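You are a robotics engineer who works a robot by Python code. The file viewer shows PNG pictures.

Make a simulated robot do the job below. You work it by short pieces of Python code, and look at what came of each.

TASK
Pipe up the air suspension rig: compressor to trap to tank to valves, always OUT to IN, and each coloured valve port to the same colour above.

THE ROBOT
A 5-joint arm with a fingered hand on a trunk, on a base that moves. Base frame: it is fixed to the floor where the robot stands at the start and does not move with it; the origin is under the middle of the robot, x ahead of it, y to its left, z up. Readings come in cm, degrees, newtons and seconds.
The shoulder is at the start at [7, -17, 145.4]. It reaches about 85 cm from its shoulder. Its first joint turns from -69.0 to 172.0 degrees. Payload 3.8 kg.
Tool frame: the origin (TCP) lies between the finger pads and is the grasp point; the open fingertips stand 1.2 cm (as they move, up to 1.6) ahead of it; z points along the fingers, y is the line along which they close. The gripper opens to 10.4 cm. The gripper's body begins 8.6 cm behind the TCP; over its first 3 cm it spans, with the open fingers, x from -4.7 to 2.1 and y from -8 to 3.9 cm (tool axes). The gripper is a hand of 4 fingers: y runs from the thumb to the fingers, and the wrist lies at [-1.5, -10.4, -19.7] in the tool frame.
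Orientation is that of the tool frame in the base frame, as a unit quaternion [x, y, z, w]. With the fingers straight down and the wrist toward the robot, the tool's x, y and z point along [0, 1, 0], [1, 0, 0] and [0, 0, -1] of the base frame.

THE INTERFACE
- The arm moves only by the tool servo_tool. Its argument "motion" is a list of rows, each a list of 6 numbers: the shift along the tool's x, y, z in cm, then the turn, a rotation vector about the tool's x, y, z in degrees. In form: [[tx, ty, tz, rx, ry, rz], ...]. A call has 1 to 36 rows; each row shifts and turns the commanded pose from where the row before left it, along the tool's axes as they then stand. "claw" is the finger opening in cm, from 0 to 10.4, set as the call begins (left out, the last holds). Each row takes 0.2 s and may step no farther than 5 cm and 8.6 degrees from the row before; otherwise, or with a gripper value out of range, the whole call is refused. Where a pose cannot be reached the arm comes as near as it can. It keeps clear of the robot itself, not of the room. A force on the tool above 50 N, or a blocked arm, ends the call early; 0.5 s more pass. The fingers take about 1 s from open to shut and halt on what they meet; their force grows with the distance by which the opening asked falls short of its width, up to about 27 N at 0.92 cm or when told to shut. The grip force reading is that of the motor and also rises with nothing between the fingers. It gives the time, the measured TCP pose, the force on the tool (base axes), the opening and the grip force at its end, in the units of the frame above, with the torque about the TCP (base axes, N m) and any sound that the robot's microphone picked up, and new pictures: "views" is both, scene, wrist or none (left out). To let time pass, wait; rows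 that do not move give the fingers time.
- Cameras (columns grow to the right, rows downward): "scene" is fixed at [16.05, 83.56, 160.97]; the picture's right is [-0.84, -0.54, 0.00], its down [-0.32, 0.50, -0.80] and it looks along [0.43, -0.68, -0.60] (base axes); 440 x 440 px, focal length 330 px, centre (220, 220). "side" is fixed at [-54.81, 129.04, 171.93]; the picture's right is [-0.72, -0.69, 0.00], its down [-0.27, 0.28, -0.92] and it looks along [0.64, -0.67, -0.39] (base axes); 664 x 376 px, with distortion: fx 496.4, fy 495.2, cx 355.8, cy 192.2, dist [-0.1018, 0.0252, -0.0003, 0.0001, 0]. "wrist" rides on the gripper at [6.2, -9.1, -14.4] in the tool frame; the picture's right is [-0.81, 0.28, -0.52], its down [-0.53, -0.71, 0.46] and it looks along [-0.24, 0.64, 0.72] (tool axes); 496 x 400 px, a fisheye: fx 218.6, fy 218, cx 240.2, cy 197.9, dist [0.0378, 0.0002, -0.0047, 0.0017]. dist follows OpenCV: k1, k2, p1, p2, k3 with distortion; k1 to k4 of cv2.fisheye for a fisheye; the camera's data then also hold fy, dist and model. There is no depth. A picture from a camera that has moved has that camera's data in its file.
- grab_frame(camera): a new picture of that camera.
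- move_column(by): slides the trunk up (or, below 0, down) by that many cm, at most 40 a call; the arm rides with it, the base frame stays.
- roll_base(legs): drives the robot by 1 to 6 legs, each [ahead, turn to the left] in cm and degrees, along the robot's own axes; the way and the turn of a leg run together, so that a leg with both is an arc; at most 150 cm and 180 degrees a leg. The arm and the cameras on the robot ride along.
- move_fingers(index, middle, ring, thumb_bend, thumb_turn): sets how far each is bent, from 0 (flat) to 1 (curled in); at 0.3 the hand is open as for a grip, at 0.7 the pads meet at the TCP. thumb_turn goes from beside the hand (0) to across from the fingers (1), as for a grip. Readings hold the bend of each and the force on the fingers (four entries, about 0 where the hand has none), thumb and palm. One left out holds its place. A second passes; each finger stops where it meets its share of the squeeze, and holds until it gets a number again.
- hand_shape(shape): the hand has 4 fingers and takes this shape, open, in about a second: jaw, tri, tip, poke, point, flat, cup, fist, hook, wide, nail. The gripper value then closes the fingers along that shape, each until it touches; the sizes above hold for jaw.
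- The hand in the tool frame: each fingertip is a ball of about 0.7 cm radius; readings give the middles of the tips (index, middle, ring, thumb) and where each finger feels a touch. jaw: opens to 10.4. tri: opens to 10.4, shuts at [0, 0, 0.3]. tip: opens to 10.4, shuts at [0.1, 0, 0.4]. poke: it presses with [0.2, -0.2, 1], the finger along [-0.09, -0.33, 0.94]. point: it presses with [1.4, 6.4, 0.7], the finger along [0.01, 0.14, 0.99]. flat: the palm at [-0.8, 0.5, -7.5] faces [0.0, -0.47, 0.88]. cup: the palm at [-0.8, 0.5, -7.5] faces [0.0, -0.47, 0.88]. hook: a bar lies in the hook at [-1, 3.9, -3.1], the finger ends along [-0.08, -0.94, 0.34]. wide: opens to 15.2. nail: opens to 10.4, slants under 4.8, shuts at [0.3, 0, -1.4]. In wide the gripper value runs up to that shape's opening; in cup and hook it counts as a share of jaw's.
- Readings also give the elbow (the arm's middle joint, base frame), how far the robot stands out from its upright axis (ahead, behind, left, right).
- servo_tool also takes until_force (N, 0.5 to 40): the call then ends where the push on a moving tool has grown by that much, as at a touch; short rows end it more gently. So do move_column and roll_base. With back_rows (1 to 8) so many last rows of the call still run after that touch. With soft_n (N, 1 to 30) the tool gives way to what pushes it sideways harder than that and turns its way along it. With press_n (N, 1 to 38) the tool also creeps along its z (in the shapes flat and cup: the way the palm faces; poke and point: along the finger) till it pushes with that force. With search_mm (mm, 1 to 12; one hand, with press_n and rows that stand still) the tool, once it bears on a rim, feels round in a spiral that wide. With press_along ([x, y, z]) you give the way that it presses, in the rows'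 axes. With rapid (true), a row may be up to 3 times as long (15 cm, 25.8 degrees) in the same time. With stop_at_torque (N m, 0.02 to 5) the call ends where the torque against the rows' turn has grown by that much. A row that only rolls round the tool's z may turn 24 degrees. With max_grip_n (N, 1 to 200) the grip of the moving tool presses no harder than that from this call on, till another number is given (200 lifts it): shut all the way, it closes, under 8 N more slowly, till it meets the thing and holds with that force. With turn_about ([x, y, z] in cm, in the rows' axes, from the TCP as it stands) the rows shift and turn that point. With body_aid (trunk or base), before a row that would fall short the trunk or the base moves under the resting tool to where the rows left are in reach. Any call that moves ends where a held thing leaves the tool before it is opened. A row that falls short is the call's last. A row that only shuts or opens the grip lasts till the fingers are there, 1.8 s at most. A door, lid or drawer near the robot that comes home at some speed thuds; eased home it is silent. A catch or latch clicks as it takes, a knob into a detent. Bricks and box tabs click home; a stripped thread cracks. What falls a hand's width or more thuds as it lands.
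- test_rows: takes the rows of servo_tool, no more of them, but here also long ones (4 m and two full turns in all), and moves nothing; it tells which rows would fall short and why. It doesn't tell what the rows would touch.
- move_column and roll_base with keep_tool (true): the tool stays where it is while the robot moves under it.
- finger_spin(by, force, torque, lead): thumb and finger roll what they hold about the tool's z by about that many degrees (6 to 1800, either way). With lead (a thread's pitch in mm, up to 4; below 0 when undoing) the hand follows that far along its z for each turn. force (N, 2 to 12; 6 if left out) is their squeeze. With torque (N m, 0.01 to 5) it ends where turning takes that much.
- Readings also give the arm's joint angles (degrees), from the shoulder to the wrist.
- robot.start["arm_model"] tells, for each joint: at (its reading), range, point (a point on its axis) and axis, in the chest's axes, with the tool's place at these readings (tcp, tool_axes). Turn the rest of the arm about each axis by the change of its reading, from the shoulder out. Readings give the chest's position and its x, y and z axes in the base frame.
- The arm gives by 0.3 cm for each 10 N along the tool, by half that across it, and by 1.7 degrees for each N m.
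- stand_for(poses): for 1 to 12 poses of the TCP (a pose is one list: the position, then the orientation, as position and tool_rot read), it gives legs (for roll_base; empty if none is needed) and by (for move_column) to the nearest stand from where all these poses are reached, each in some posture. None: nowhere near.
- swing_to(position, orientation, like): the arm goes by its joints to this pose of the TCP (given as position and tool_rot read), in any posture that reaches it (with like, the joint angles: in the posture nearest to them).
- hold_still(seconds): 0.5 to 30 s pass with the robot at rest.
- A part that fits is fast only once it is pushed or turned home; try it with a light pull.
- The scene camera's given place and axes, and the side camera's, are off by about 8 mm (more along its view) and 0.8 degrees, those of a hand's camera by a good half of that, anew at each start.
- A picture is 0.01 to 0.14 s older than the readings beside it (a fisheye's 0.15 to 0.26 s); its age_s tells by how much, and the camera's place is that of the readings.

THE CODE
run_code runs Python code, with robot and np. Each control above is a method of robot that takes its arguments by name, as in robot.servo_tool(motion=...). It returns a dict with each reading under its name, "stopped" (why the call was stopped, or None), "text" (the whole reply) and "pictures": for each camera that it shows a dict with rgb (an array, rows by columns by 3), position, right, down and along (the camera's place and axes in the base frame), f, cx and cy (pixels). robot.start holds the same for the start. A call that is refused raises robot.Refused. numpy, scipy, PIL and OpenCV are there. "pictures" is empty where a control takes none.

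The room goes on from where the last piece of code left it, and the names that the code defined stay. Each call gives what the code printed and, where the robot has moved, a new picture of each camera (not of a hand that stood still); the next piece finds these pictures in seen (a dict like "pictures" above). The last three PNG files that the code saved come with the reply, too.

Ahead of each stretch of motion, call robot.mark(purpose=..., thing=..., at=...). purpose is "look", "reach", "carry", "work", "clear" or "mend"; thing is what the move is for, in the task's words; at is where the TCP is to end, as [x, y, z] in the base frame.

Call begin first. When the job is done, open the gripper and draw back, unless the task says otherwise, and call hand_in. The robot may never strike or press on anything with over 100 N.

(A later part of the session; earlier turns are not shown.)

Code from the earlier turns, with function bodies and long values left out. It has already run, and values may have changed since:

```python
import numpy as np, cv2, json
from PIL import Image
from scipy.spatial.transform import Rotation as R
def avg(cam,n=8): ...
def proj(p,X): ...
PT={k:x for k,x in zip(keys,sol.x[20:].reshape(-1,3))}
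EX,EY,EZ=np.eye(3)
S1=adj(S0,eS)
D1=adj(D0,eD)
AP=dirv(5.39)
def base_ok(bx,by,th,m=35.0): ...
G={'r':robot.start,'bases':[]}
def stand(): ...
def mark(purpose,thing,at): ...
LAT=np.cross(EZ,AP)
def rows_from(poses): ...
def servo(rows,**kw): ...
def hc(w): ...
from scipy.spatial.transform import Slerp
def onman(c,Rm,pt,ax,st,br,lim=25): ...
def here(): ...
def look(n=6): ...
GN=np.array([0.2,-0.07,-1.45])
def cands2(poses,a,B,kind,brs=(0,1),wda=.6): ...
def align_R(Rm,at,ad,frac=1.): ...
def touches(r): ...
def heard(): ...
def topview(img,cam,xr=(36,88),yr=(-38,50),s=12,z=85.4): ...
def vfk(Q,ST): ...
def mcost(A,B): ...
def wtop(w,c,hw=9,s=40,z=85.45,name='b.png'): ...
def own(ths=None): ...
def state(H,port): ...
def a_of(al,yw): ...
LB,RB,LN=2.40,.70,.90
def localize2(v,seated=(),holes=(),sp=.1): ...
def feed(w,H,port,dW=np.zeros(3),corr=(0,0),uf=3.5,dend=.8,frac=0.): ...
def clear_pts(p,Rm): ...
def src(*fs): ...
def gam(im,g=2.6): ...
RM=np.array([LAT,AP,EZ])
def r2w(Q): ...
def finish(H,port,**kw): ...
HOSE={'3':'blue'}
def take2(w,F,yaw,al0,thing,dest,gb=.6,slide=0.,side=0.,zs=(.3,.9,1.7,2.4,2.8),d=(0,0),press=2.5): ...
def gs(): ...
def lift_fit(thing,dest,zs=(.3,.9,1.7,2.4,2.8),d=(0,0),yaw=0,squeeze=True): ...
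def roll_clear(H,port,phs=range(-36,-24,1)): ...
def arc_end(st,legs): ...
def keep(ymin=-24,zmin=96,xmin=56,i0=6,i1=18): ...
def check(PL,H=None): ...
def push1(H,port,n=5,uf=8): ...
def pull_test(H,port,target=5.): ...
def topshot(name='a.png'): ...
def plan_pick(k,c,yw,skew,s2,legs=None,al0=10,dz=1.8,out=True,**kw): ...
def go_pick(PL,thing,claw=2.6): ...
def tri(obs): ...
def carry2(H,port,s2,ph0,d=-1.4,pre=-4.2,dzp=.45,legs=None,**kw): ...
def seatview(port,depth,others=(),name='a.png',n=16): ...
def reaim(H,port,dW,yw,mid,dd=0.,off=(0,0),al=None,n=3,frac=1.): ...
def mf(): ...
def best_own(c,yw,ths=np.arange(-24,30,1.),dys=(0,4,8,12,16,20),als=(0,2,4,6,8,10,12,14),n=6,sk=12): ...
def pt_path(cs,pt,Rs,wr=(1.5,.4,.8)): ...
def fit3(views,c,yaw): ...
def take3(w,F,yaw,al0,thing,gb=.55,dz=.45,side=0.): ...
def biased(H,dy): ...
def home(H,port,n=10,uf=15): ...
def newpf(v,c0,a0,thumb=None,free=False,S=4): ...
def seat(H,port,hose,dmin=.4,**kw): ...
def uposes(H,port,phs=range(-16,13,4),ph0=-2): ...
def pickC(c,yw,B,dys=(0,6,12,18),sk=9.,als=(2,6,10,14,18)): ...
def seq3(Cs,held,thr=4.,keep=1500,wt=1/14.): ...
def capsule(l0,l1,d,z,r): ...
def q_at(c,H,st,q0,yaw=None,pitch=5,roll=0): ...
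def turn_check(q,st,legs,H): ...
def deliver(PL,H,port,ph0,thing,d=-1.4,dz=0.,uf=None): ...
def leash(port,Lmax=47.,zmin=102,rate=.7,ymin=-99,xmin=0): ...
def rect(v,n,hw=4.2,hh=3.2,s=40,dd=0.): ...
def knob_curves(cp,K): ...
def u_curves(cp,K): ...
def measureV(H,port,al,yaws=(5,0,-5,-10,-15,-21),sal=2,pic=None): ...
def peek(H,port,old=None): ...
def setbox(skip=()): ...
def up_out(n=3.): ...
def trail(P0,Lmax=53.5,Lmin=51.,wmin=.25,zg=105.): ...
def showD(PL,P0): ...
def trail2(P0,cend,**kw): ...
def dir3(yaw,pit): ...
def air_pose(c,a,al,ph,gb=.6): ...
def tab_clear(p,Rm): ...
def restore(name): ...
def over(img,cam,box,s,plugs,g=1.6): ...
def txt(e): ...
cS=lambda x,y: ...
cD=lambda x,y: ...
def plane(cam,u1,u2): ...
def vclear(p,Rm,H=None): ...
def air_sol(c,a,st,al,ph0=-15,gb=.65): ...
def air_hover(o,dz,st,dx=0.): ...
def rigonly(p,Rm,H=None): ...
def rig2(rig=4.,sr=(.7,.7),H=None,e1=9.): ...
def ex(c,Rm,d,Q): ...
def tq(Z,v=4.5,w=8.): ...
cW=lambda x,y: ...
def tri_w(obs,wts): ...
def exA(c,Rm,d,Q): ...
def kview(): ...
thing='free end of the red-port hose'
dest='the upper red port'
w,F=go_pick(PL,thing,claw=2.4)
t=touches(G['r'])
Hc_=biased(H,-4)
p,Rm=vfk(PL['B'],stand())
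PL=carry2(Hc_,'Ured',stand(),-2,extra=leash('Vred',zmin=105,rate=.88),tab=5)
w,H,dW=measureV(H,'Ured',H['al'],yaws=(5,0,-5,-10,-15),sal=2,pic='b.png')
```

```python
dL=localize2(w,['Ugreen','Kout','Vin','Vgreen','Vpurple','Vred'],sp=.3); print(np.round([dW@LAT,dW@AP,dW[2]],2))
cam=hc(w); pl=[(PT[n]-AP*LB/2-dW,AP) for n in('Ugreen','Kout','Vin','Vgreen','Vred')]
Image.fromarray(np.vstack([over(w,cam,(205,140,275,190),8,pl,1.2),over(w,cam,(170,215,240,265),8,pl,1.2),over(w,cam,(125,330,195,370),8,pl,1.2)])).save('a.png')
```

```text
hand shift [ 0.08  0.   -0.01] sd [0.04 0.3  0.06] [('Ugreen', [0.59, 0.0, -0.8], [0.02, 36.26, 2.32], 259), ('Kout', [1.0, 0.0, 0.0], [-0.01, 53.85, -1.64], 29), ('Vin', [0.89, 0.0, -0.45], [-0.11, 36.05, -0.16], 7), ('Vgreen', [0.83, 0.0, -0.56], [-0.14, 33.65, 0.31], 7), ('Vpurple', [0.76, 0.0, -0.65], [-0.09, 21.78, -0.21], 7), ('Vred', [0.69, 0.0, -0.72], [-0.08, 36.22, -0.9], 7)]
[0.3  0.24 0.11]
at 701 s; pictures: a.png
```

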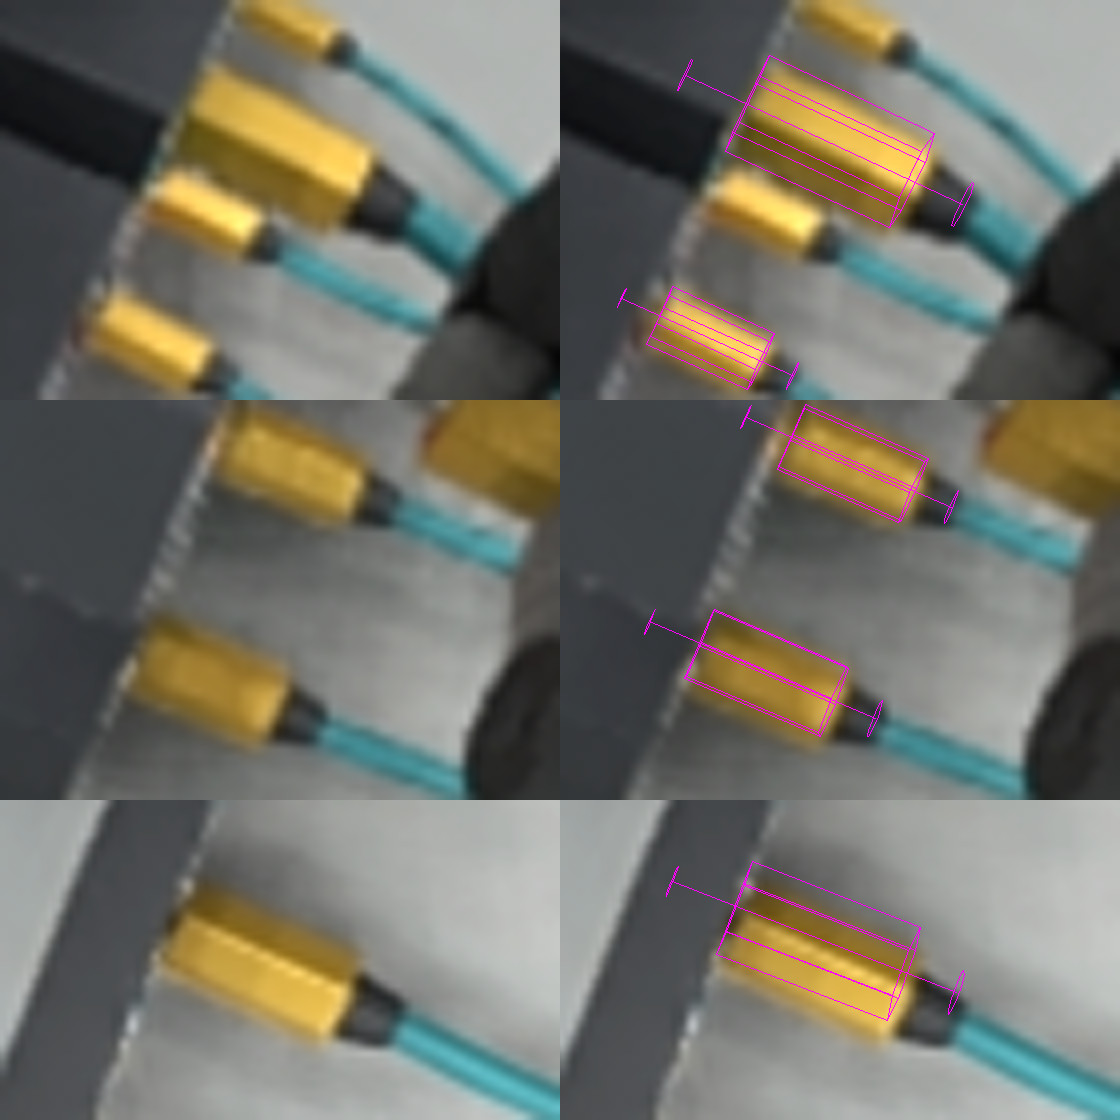

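```python
dW=np.array([.18,.24,.06])@RM
feed(w,H,'Ured',dW,uf=4,frac=.1,dend=.85,corr=(.06,.08))
w2,dW2=peek(H,'Ured')
```

```text
clear [ 1.53 13.85]
t 704.1 None | tip [0.16 0.41 0.2 ] F lat/in/up [ 0.4 -1.8 -0.5] gf 21.8 w 0.61 [] [0.31, 0.52, -1.33] [0.31, -0.85, -1.47]
['a touch in row 10; it went on from row 12'] 11
knob fit [0.29 0.12 0.15] sd [0.07 0.02 0.08] rms 0.45 n 44
tip rel [0.25 0.24 0.31] axis left/up [-4.2  1.4] F [ 0.4 -1.8 -0.5]
at 704 s; pictures: scene, wrist, side, a.png
```

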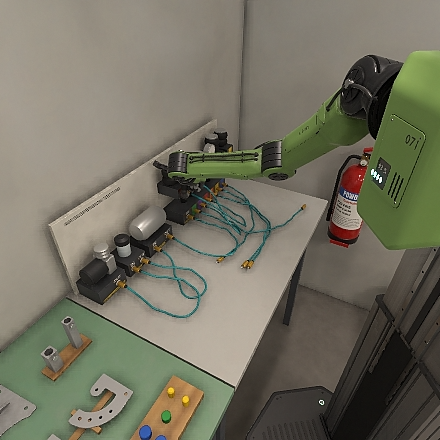

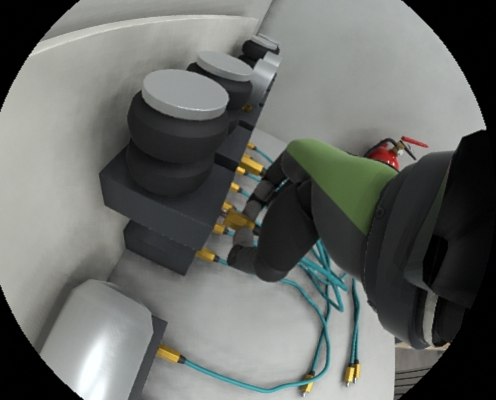

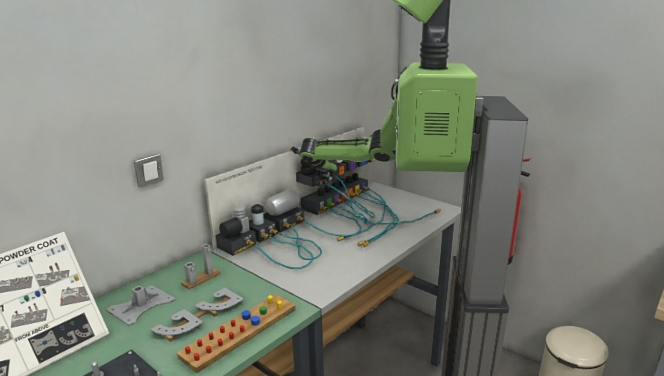

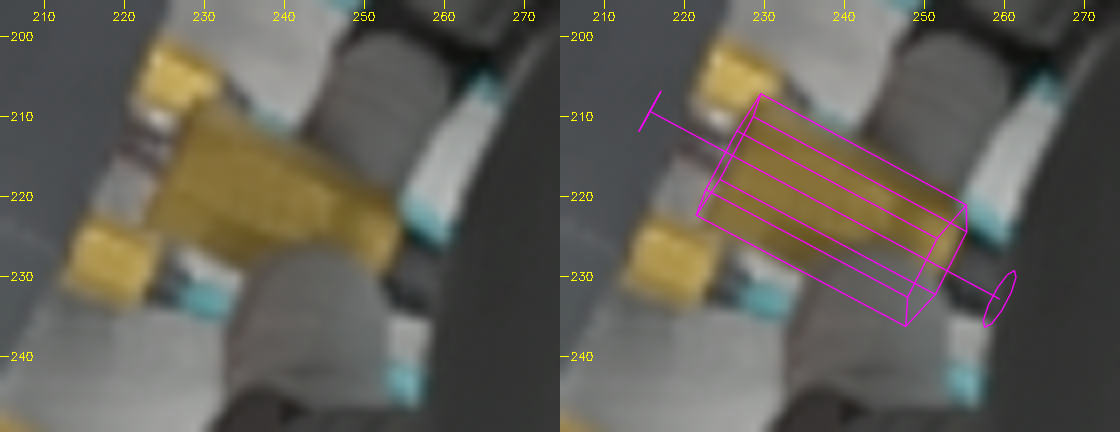

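```python
def home2(H,port,yw=-6.,dl=0.,dz=0.,n=5,uf=8,step=.14,slope=.15,nb=3,al=None):
    """turn the hand about the pinch so the port's axis lies at in-hand yaw yw, shift the pinch (dl,dz), and push on"""
    p0,R0=here(); st=stand(); t=touches(G['r']); mid=(np.array(t[0])+t[3])/2; at=R0.T@AP; y0=np.degrees(np.arctan2(at[1],at[0])); al=np.degrees(np.arcsin(at[2])) if al is None else al
    a=a_of(al,min(yw,y0)); R1=align_R(R0,a,AP,1.); sl=Slerp([0,1],R.from_matrix([R0,R1])); m0=p0+R0@mid; poses=[(p0,R0)]
    for i in range(1,n+1):
        u=min(1,i/nb); s=step*(i-.5*min(i,nb)*(abs(min(yw,y0)-y0)>2))
        poses.append(onman(m0+u*(dl*LAT+dz*EZ)+s*(AP+slope*EZ),sl(u).as_matrix(),mid,AP,st,0)[:2])
    print('in-hand yaw of the axis %.1f -> %.1f'%(y0,min(yw,y0)),clear_pts(*poses[-1]))
    mark('work','push the plug home into '+port,poses[-1][0])
    servo(rows_from(poses)+[[0]*6]*2,until_force=uf,back_rows=2); state(H,port); print(G['r']['wrist_torque'],[l for l in G['r']['text'].split('\n') if 'row' in l]); return bool(heard())
setbox(skip=('green','nine'))
got=home2(H,'Ured',dl=-.08,dz=-.03,n=6,uf=7)
w2,dW2=peek(H,'Ured')
```

```text
in-hand yaw of the axis -1.4 -> -6.0 rig 1.06 (pt 2) table 14.25 (pt 2)
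t 706.3 stopped in row 8: the force on the tool changed by as much as was asked; the commanded pose now lies on the row's line, as far along as the tool got | tip [-0.04  0.48  0.17] F lat/in/up [ 0.  -5.8 -0.2] gf 26.8 w 0.61 [] [0.38, 0.6, -1.44] [0.35, -0.71, -1.57]
[0.01, -0.08, 0.04] ["stopped in row 8: the force on the tool changed by as much as was asked; the commanded pose now lies on the row's line, as far along as the tool got"]
knob fit [0.23 0.11 0.21] sd [0.07 0.03 0.08] rms 0.44 n 44
tip rel [-0.07  0.48  0.21] axis left/up [-8.7  1.6] F [ 0.  -5.8 -0.2]
at 706 s; pictures: scene, wrist, side, a.png
```

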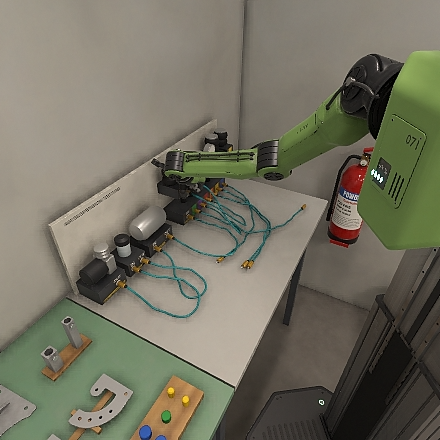

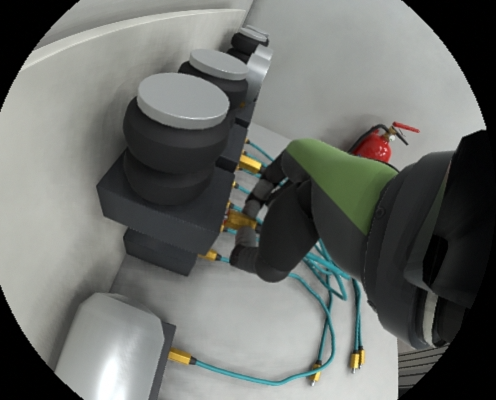

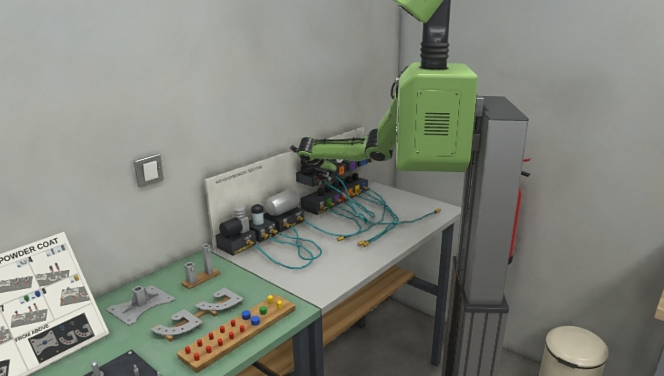

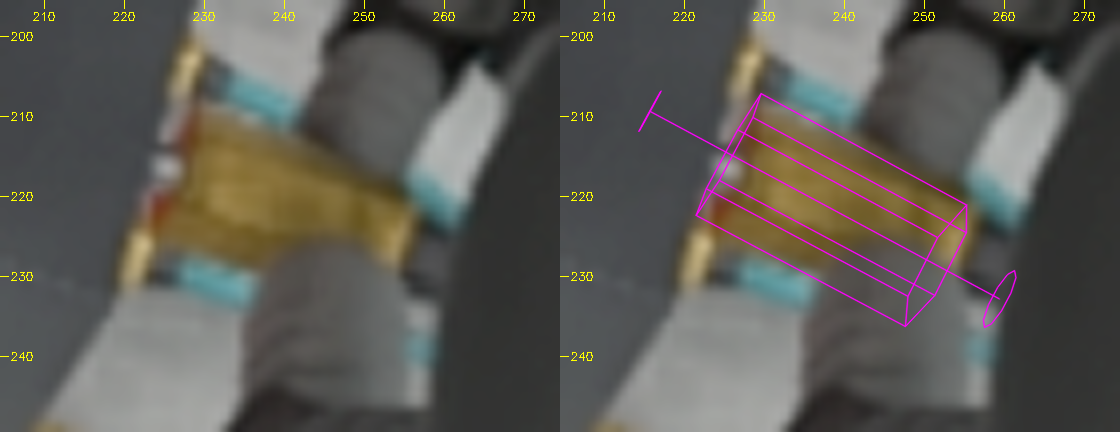

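```python
got=home2(H,'Ured',dl=.03,dz=0,n=10,uf=12,step=.13,slope=.12)
if got:
    ok=finish(H,'Ured',claw=2.3,back=1.3,up=.8); print(ok)
```

```text
in-hand yaw of the axis -6.0 -> -6.0 rig 0.13 (pt 2) table 14.25 (pt 2)
t 708.9 None | tip [-0.12  1.38  0.22] F lat/in/up [  1.2 -17.   -0.5] gf 26.6 w 0.62 ['heard: snap'] [0.41, 0.45, -1.35] [0.33, -0.67, -1.6]
[-0.02, -0.23, 0.0] []
t 710.5 None | tip [0.08 0.84 0.45] F lat/in/up [ 1.2  4.4 -2.6] gf 26.9 w 0.58 [] [0.37, 0.51, -1.35] [0.58, -0.77, -1.51]
t 712.8 stop None p [78.94  6.69 99.42] F [1.0, 0.1, 0.6] T [-0.02, 0.01, -0.02] w 2.34 gf 0.1 q [ 12.5  42.2  67.3 -95.4 119.8] st [  9.78  28.01  40.89 146.01] fkerr [0.25 0.03 0.06] [-0.01 -0.05  0.12]
   > joints allow a turn about the tool's z of: [0.0, -30.0]
True
at 713 s; pictures: scene, wrist, side
```

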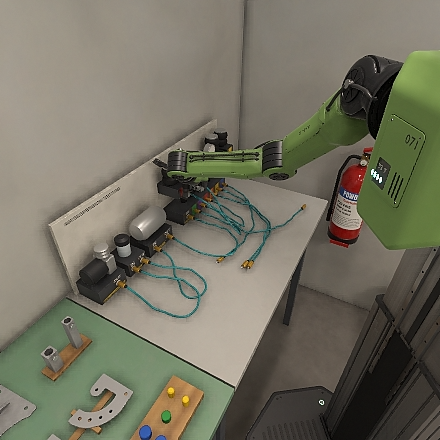

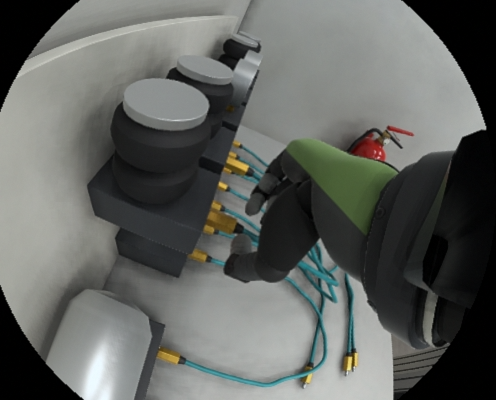

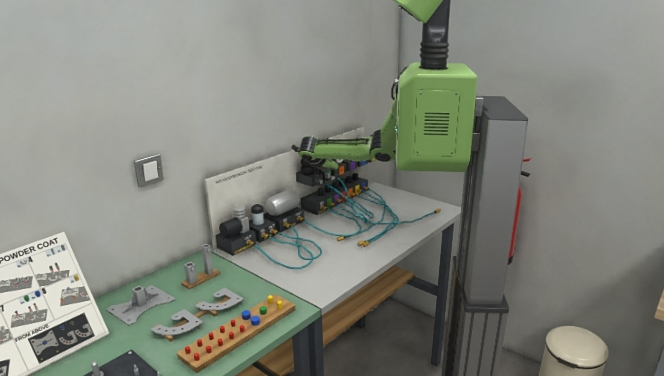

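```python
HOSE['7L']='Ured'; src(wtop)
sc=avg('scene',30); sd=avg('side',30); w=look(20)
Image.fromarray(cv2.resize(gam(sc['rgb'][180:280,200:300],1.2),None,fx=10,fy=10,interpolation=cv2.INTER_CUBIC)).save('b.png')
Image.fromarray(cv2.resize(gam(sd['rgb'][180:255,325:425],1.2),None,fx=11,fy=11,interpolation=cv2.INTER_CUBIC)).save('c.png')
Image.fromarray(cv2.resize(gam(w['rgb'][230:400,280:400],1.1),None,fx=6,fy=6,interpolation=cv2.INTER_CUBIC)).save('a.png')
```

```text
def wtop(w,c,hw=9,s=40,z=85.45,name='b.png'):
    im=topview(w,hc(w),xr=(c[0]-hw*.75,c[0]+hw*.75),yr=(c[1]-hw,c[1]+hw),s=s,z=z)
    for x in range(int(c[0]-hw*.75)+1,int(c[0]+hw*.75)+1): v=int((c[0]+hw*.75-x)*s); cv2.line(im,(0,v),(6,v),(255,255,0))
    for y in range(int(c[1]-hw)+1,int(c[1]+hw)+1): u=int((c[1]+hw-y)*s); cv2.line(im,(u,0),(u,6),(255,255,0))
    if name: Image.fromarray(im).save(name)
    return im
at 713 s; pictures: b.png, c.png, a.png
```

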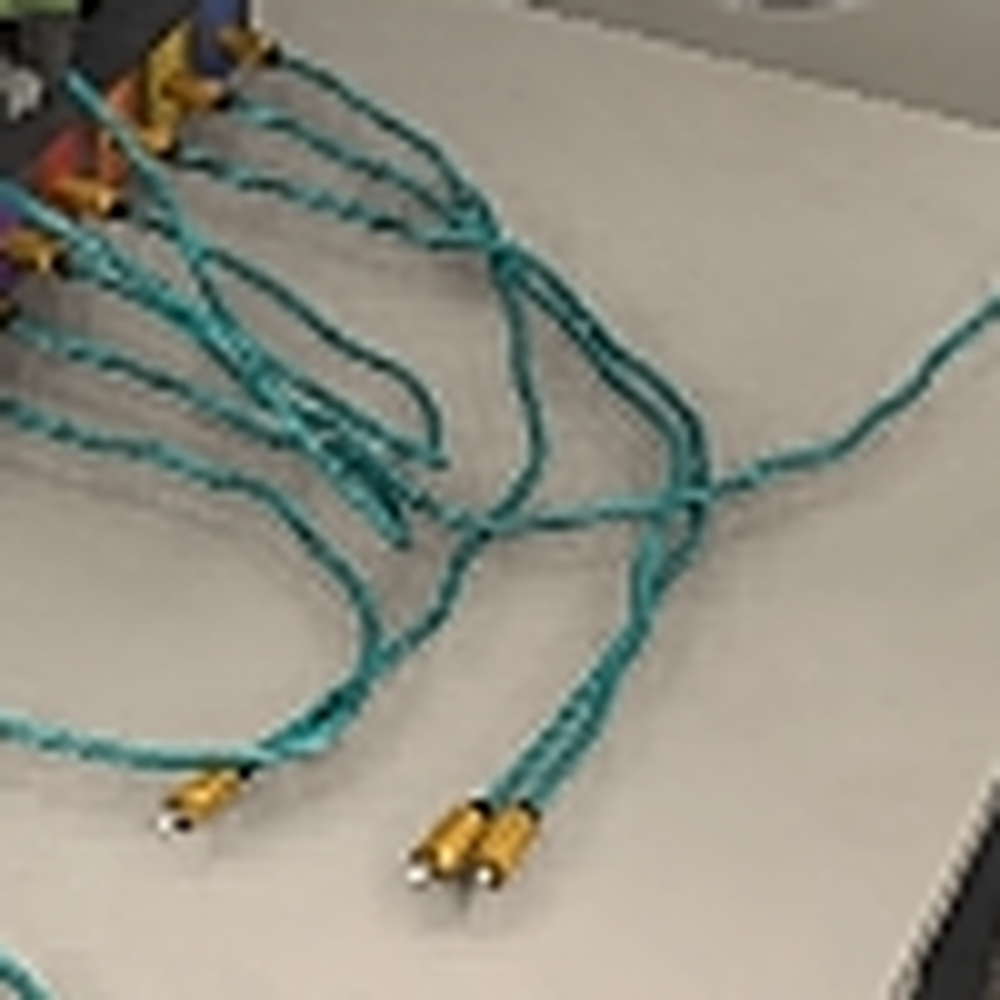

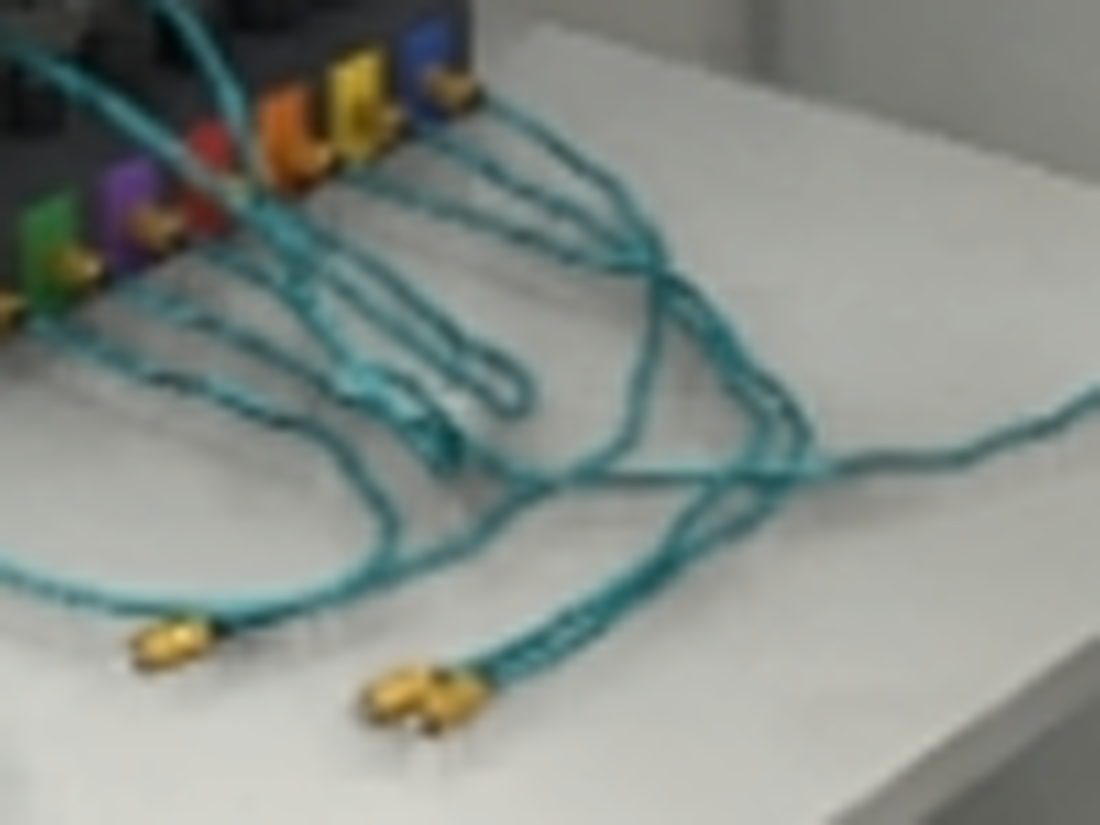

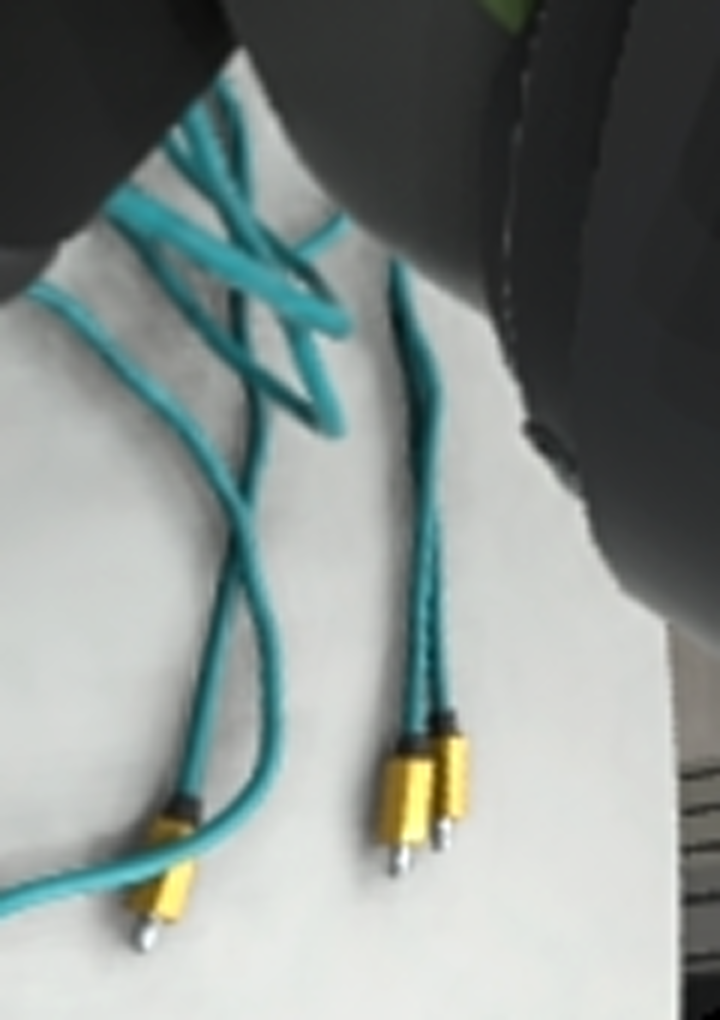

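```python
a_=cv2.resize(gam(sc['rgb'][217:255,252:282],1.1),None,fx=18,fy=18,interpolation=cv2.INTER_LANCZOS4); b_=cv2.resize(gam(sd['rgb'][208:246,376:406],1.1),None,fx=18,fy=18,interpolation=cv2.INTER_LANCZOS4)
Image.fromarray(np.hstack([a_,b_])).save('a.png')
X=np.array([54.5,-7.5,85.5]); out=[]
for n,v in list(globals().items()):
    if isinstance(v,dict) and 'tp' in v and 'rgb' in v:
        try:
            cm_=hc(v); uv=proj(cm_,X); out.append((n,np.round(v['tp']).tolist(),np.round(uv).tolist(),round(float(np.linalg.norm(X-cm_['position'])))))
        except Exception as e: pass
for x in out: print(x)
```

```text
('W0', [55.0, -47.0, 115.0], [15.0, 180.0], 56)
('W1', [73.0, 57.0, 115.0], [122.0, 547.0], 74)
('w', [79.0, 7.0, 99.0], [339.0, 256.0], 47)
('W2', [68.0, 38.0, 94.0], [506.0, 409.0], 48)
('W3', [68.0, 38.0, 87.0], [543.0, 406.0], 45)
('W4', [68.0, 38.0, 86.0], [549.0, 406.0], 45)
('W5', [67.0, 37.0, 86.0], [546.0, 401.0], 45)
('W6', [67.0, 37.0, 86.0], [520.0, 401.0], 46)
('W7', [67.0, 37.0, 86.0], [519.0, 400.0], 46)
('W8', [68.0, 37.0, 86.0], [519.0, 402.0], 46)
('W9', [68.0, 37.0, 88.0], [510.0, 403.0], 47)
('W10', [68.0, 37.0, 88.0], [511.0, 402.0], 47)
('W11', [68.0, 38.0, 84.0], [542.0, 396.0], 46)
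('W12', [68.0, 38.0, 84.0], [541.0, 397.0], 46)
('W13', [68.0, 38.0, 87.0], [526.0, 400.0], 47)
('cam', [78.0, 7.0, 98.0], [342.0, 258.0], 47)
('W14', [76.0, 43.0, 86.0], [368.0, 106.0], 66)
('wb', [76.0, -21.0, 87.0], [-204.0, 279.0], 14)
('W15', [78.0, 43.0, 86.0], [374.0, 114.0], 67)
('W16', [78.0, 43.0, 86.0], [375.0, 113.0], 67)
('W17', [78.0, 43.0, 87.0], [380.0, 121.0], 67)
('W18', [78.0, 43.0, 87.0], [382.0, 120.0], 67)
('W19', [78.0, 43.0, 87.0], [383.0, 120.0], 67)
('W20', [78.0, 43.0, 87.0], [382.0, 120.0], 68)
('W21', [79.0, 43.0, 87.0], [382.0, 120.0], 68)
('W22', [78.0, 43.0, 87.0], [378.0, 121.0], 67)
('W23', [78.0, 43.0, 87.0], [380.0, 121.0], 67)
('W24', [78.0, 43.0, 87.0], [380.0, 122.0], 68)
('W25', [79.0, 43.0, 87.0], [381.0, 121.0], 68)
('W26', [78.0, 43.0, 87.0], [379.0, 123.0], 68)
('wa', [75.0, -22.0, 88.0], [-326.0, 303.0], 11)
('WA', [73.0, 27.0, 85.0], [523.0, 460.0], 36)
('wm', [77.0, 32.0, 87.0], [-297.0, 517.0], 34)
('vb', [78.0, 32.0, 86.0], [358.0, 131.0], 59)
('w2', [80.0, 7.0, 98.0], [348.0, 252.0], 48)
('wv', [81.0, 5.0, 86.0], [392.0, 256.0], 41)
('v303', [70.0, -8.0, 85.0], [359.0, 235.0], 29)
('v300', [63.0, -15.0, 87.0], [335.0, 300.0], 23)
('w1', [53.0, -18.0, 86.0], [311.0, 317.0], 22)
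('w_', [80.0, -10.0, 87.0], [402.0, 339.0], 33)
('v351', [59.0, -10.0, 86.0], [281.0, 230.0], 22)
('v397', [59.0, -28.0, 86.0], [399.0, 303.0], 30)
('v441', [52.0, -19.0, 86.0], [312.0, 336.0], 21)
('v478', [64.0, 21.0, 86.0], [403.0, 285.0], 41)
('cam2', [33.0, 17.0, 80.0], [309.0, 426.0], 41)
at 713 s; pictures: a.png
```

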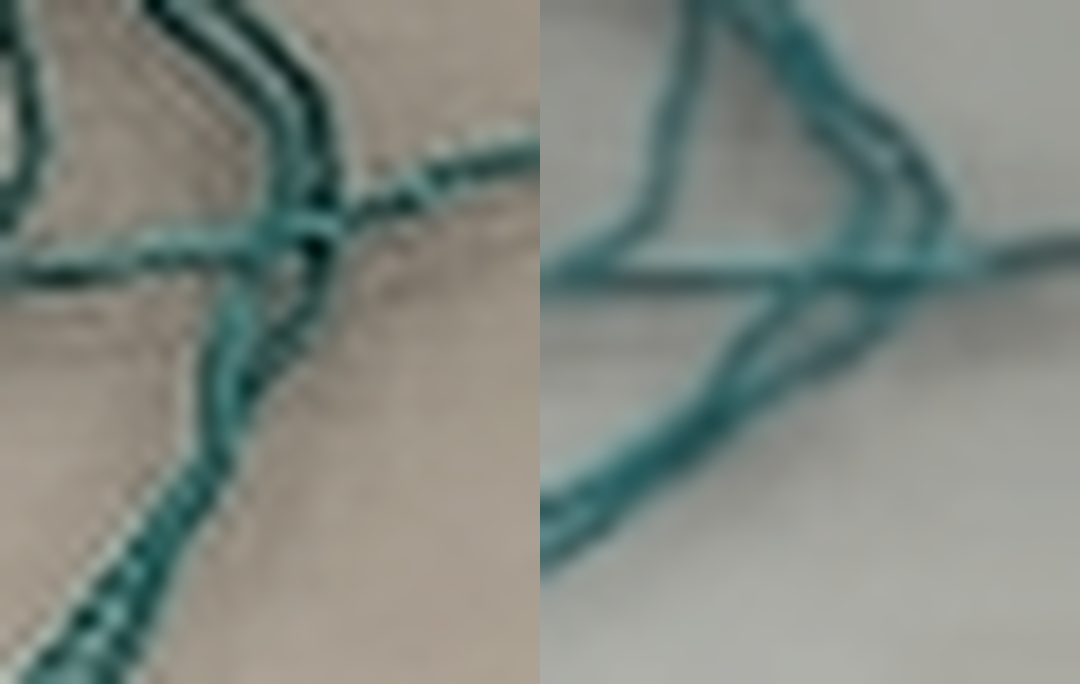

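```python
w=look(40)
a_=cv2.resize(gam(w['rgb'][268:345,335:368],1.25),None,fx=13,fy=13,interpolation=cv2.INTER_LANCZOS4)
g=w['rgb'][268:345,335:368].astype(float); gg=np.clip((g[...,1]-50)*2.4,0,255).astype(np.uint8); b_=cv2.resize(np.dstack([gg]*3),None,fx=13,fy=13,interpolation=cv2.INTER_LANCZOS4)
Image.fromarray(np.hstack([a_,b_])).save('a.png')
T=[topview(w,hc(w),xr=(46,60),yr=(-14,18),s=30,z=85.35),topview(sc,S1,xr=(46,60),yr=(-14,18),s=30,z=85.35),topview(sd,D1,xr=(46,60),yr=(-14,18),s=30,z=85.35)]
Image.fromarray(np.vstack(T)).save('b.png'); print(hc(w)['position'])
```

```text
[ 82.09  17.74 114.62]
at 713 s; pictures: a.png, b.png
```

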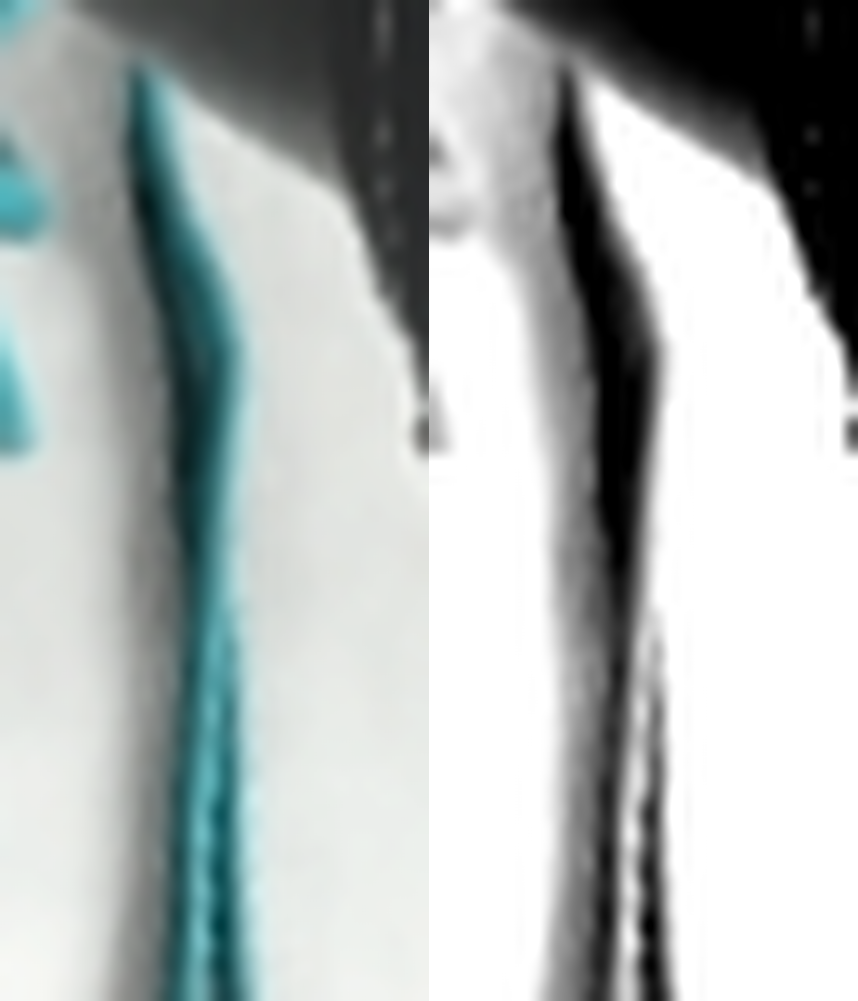

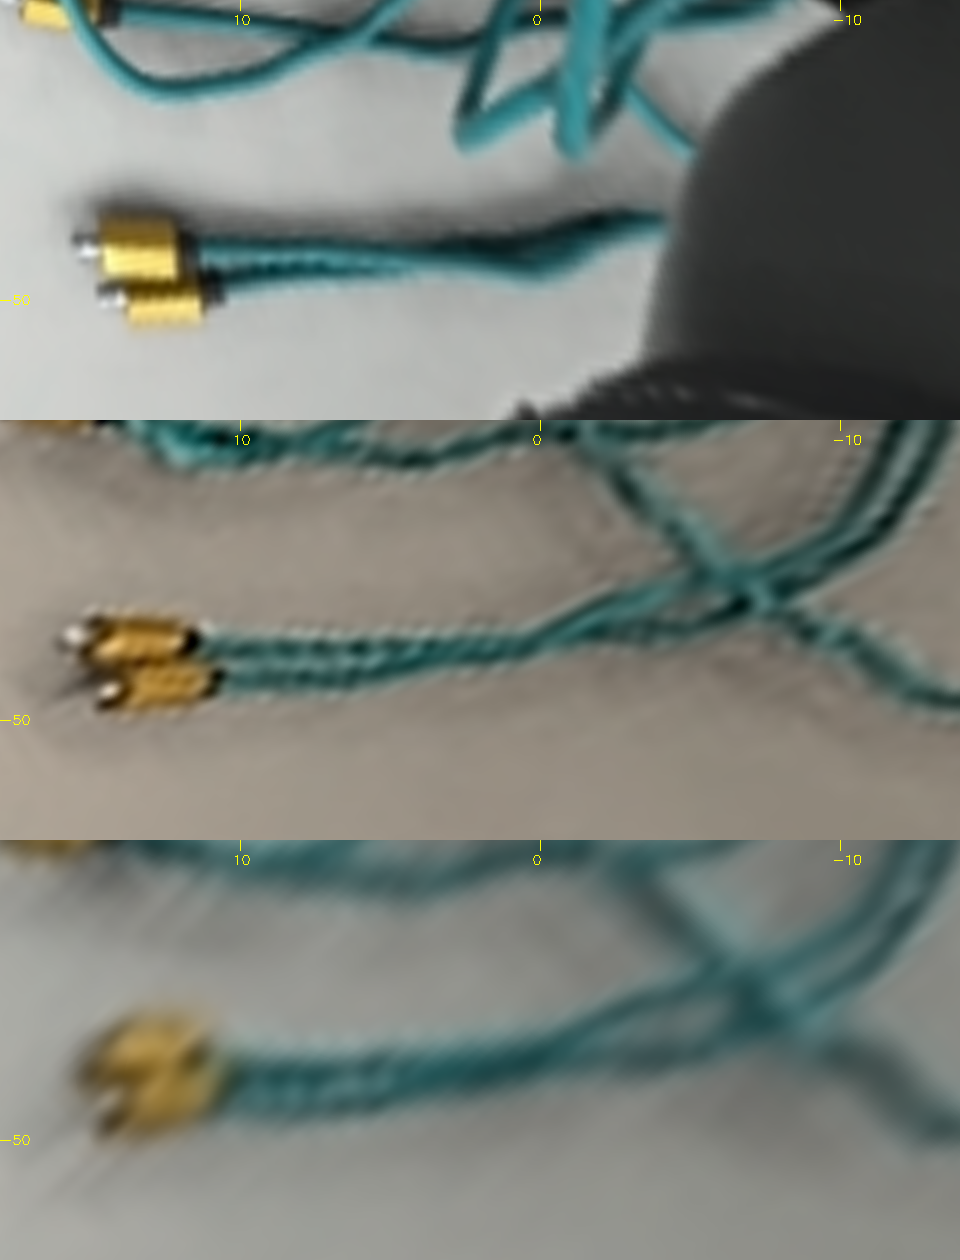

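```python
import time; t0=time.time(); st=stand()
gx,gy,gt=np.meshgrid(np.arange(2,27,2.),np.arange(-8,31,2.),np.arange(-24,57,2.)); Bg=np.c_[gx.ravel(),gy.ravel(),gt.ravel()]; Bg=Bg[base_ok(*Bg.T,m=33)]
Bg=np.vstack([Bg,own(np.r_[st[2],np.arange(-10,57,2.)])]); print(len(Bg))
Ht=dict(a=a_of(9,-5),al=9,yaw=-5); Ht['tip']=GN+2.7*Ht['a']
CU={n:cands2(uposes(Ht,n,phs=(-12,-8,-4,0,4,8)),AP,Bg,'ins',brs=(0,)) for n in('Uorange','Upurple','Uyellow','Ublue')}
CP={k:pickC(np.array(c_),yw,Bg,dys=(0,8),als=(4,9,14)) for k,(c_,yw) in dict(A=([52.6,13.7,85.7],90),P=([49.1,-28.2,85.7],-96),B=([47.3,12.5,85.7],105),L=([60.4,16.4,85.7],82)).items()}
print({k:(len(v),round(v[:,7].min(),1)) for k,v in {**CU,**CP}.items()},time.time()-t0)
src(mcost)
```

```text
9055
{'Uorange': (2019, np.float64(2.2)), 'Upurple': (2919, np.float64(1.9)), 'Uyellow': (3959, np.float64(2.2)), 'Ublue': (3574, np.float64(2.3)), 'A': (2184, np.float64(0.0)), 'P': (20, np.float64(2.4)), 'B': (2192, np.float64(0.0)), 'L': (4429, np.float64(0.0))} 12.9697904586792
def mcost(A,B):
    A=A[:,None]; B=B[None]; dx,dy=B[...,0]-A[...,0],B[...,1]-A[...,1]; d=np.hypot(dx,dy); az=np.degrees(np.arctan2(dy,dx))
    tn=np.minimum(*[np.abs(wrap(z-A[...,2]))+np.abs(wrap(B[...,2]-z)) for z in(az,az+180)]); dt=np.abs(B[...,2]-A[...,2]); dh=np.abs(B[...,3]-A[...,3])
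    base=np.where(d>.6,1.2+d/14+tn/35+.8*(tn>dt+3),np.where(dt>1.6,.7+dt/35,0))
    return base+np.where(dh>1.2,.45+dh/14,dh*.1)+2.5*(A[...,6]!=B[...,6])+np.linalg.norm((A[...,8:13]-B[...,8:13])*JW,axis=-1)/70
at 713 s; pictures: none, as the robot has not moved
```

```python
CP['P']=pickC(np.array([49.1,-28.2,85.7]),-96,Bg,dys=(0,6,12,16),als=(4,7,10,14),sk=14.); print(len(CP['P']),CP['P'][:,7].min())
for order in (['A','Uorange','P','Upurple','B','Uyellow','L','Ublue'],['A','Uorange','P','Upurple','B','Uyellow'][:6]+['L','Ublue'])[:1]:
    out=seq3([{**CU,**CP}[k] for k in order],[k[0]=='U' for k in order],thr=5.,keep=1200)
    for k,r_ in zip(order,out): print(k,np.round(r_,1))
```

```text
211 1.684740199520971
total 57.9
A [  2.    6.   42.  147.   14.   -0.5   0.    1.  -10.1  15.5  82.2 -34.6  46.6   8. ]
Uorange [ 22.   16.   28.  147.1   9.    4.    0.    2.5   7.1  33.8  85.  -99.6 114.6  -0.8]
P [ 22.   16.   -8.  147.9   4.   -0.5   0.    1.7  15.2  18.2  49.4 -99.2 157.   12. ]
Upurple [ 22.   16.   22.  146.9   9.    4.    0.    3.1  11.4  34.7  78.  -92.8 107.1  -1. ]
B [  4.    8.   34.  146.8   9.   -0.5   0.    1.1 -16.6   7.9  91.4 -36.8  26.9   0. ]
Uyellow [ 26.   14.   14.  145.7   9.    0.    0.    4.7  12.9  38.8  72.5 -84.   98.5  -1.3]
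L [  2.    8.   38.  141.6  14.   -0.5   0.    1.    1.9  15.7  81.1 -46.1  47.4   8. ]
Ublue [ 24.   16.   20.  148.    9.    0.    0.    3.6   9.   38.5  73.  -85.2 105.7  -1.1]
at 713 s; pictures: none, as the robot has not moved
```

```python
ALL={**CU,**CP}
def table(keys,xs=np.arange(2,27,2.),ys=np.arange(30,-9,-2.)):
    print(keys); print('y\\x '+' '.join('%5d'%x for x in xs))
    for y in ys:
        row=[]
        for x in xs:
            s=0
            for k in keys:
                C=ALL[k]; m=(np.abs(C[:,0]-x)<.1)&(np.abs(C[:,1]-y)<.1); s+=C[m,7].min() if m.any() else np.inf
            row.append('%5.1f'%s if s<99 else '    -')
        if any(r_.strip()!='-' for r_ in row): print('%3d '%y+' '.join(row))
table(['A','Uorange']); table(['P','Upurple']); table(['B','Uyellow']); table(['L','Ublue'])
```

```text
['A', 'Uorange']
y\x     2     4     6     8    10    12    14    16    18    20    22    24    26
 30     -  76.5  38.7  23.3  15.9     -     -     -     -     -     -     -     -
 28     -  59.0  32.7  21.2  13.9  10.3     -     -     -     -     -     -     -
 26     -  55.0  30.1  17.7  12.7   9.4   7.2     -     -     -     -     -     -
 24  89.6  43.8  24.7  15.1  10.9   8.4   6.6     -     -     -     -     -     -
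 22  70.1  35.7  22.1  14.3  10.3   7.8   6.6   5.8     -     -     -     -     -
 20  62.3  29.5  19.7  12.3   9.5   7.1   5.7   5.3   5.7     -     -     -     -
 18  52.5  29.1  17.2  11.7   8.5   6.8   6.0   6.0     -     -     -     -     -
 16  43.2  24.0  16.0  11.3   8.3   7.0   5.5   5.7     -     -     -     -     -
 14  36.2  24.4  13.8  10.6   8.3   6.6   5.6   5.2   5.5     -     -     -     -
 12  36.4  21.6  14.5  10.0   8.0   6.3   6.5     -     -     -     -     -     -
 10  30.5  20.6  14.0   9.8   7.6   7.8     -     -     -     -     -     -     -
  8  33.2  17.9  12.4   9.9  11.4     -     -     -     -     -     -     -     -
  6  34.1  18.9  12.2  11.9     -     -     -     -     -     -     -     -     -
  4  32.7  18.5  13.7     -     -     -     -     -     -     -     -     -     -
  2  29.7  19.1  14.9     -     -     -     -     -     -     -     -     -     -
  0  33.5  16.9  14.5     -     -     -     -     -     -     -     -     -     -
 -2  27.1  18.7     -     -     -     -     -     -     -     -     -     -     -
 -4  32.0  23.4     -     -     -     -     -     -     -     -     -     -     -
 -6  38.6     -     -     -     -     -     -     -     -     -     -     -     -
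 -8  47.4     -     -     -     -     -     -     -     -     -     -     -     -
['P', 'Upurple']
y\x     2     4     6     8    10    12    14    16    18    20    22    24    26
 30     -     -     -  62.7  38.6     -     -     -     -     -     -     -     -
 28     -     -     -  54.4  31.6  21.9     -     -     -     -     -     -     -
 26     -     -     -  43.4     -  18.5  14.0     -     -     -     -     -     -
 24     -     -  64.5  35.4  22.8  16.7  13.1     -     -     -     -     -     -
 22     -     -     -  30.5  19.9  14.9  11.8   9.4     -     -     -     -     -
 20     -     -     -  26.9  18.3  14.3  10.9   9.1   7.1     -     -     -     -
 18     -     -     -  24.3  16.5  12.7  10.5   8.3   7.4   5.7     -     -     -
 16     -  58.9  34.0  21.0  16.1  12.0   9.8   8.0   6.5   6.5   4.6   5.0     -
 14     -     -  29.0  19.6  14.1  12.3   9.2   7.7   6.6     -   5.0     -   5.2
 12     -     -     -  18.6     -  10.8     -   7.4     -   6.0     -     -     -
 10     -     -     -     -  13.6     -   8.4     -     -     -     -     -     -
  8     -     -     -     -  12.7  10.4     -     -     -     -     -     -     -
  6     -     -     -  16.2     -     -     -     -     -     -     -     -     -
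['B', 'Uyellow']
y\x     2     4     6     8    10    12    14    16    18    20    22    24    26
 26     -     -     -     -     -     -  61.4     -     -     -     -     -     -
 24     -     -     -     -     -  88.0  46.3     -     -     -     -     -     -
 22     -     -     -     -     -  63.0  36.9  24.6     -     -     -     -     -
 20     -     -     -     -     -  48.3  31.2  20.6  14.8     -     -     -     -
 18     -     -     -     -  70.8  38.1  25.6  17.2  12.9  10.4     -     -     -
 16     -     -     -     -  54.0  30.8  21.6  14.9  11.6   9.9   8.6   7.8     -
 14     -     -     -  84.9  42.2  25.4  18.5  13.7  10.8   9.3   8.6   8.5     -
 12     -     -     -  63.5  34.6  22.3  15.9  12.4  10.1   9.0  10.4     -     -
 10     -     -     -  49.4  28.4  18.6  15.0     -   9.7     -     -     -     -
  8     -     -  77.7  39.4  24.2  18.5     -     -   9.8     -     -     -     -
  6     -     -  59.2  32.2  22.8  15.1     -     -     -     -     -     -     -
  4     -     -  55.9  31.0  18.6  15.2     -     -     -     -     -     -     -
  2     -  90.1  44.7  25.5  17.0  13.8     -     -     -     -     -     -     -
  0     -  70.4  36.7  21.8  16.8     -     -     -     -     -     -     -     -
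 -2     -  56.7  30.5  21.7     -     -     -     -     -     -     -     -     -
 -4     -  53.4  30.4     -     -     -     -     -     -     -     -     -     -
 -6  98.8  44.0  26.9     -     -     -     -     -     -     -     -     -     -
 -8  90.5  37.2  31.2     -     -     -     -     -     -     -     -     -     -
['L', 'Ublue']
y\x     2     4     6     8    10    12    14    16    18    20    22    24    26
 28     -     -     -     -  77.2  44.4     -     -     -     -     -     -     -
 26     -     -     -     -  58.3  36.7  23.1     -     -     -     -     -     -
 24     -     -     -  89.0  45.6  29.7  19.3     -     -     -     -     -     -
 22     -     -     -  66.2  38.5  24.3  16.4  12.9     -     -     -     -     -
 20     -     -     -  51.1  32.9  20.6  14.9  11.5   9.4     -     -     -     -
 18     -     -  79.6  43.7  26.9  17.8  13.3  10.6   9.4     -     -     -     -
 16     -     -  62.2  38.3  22.8  15.6  11.8  12.0     -     -     -     -     -
 14     -     -  56.6  31.0  19.3  14.2  13.1     -     -     -     -     -     -
 12     -  90.9  45.2  25.4  16.7  13.5     -     -     -     -     -     -     -
 10     -  70.3  36.4  21.4  15.7  13.8     -     -     -     -     -     -     -
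  8     -  55.7  29.9  20.7  14.0  13.0     -     -     -     -     -     -     -
  6     -  52.3  25.0  17.8  13.7     -     -     -     -     -     -     -     -
  4  91.0  42.8  24.4  15.6  12.6     -     -     -     -     -     -     -     -
  2  85.1  35.7  21.4  15.1  12.6     -     -     -     -     -     -     -     -
  0  68.2  31.1  20.7  15.4     -     -     -     -     -     -     -     -     -
 -2  56.7  31.7     -     -     -     -     -     -     -     -     -     -     -
 -4  50.6     -     -     -     -     -     -     -     -     -     -     -     -
at 713 s; pictures: none, as the robot has not moved
```

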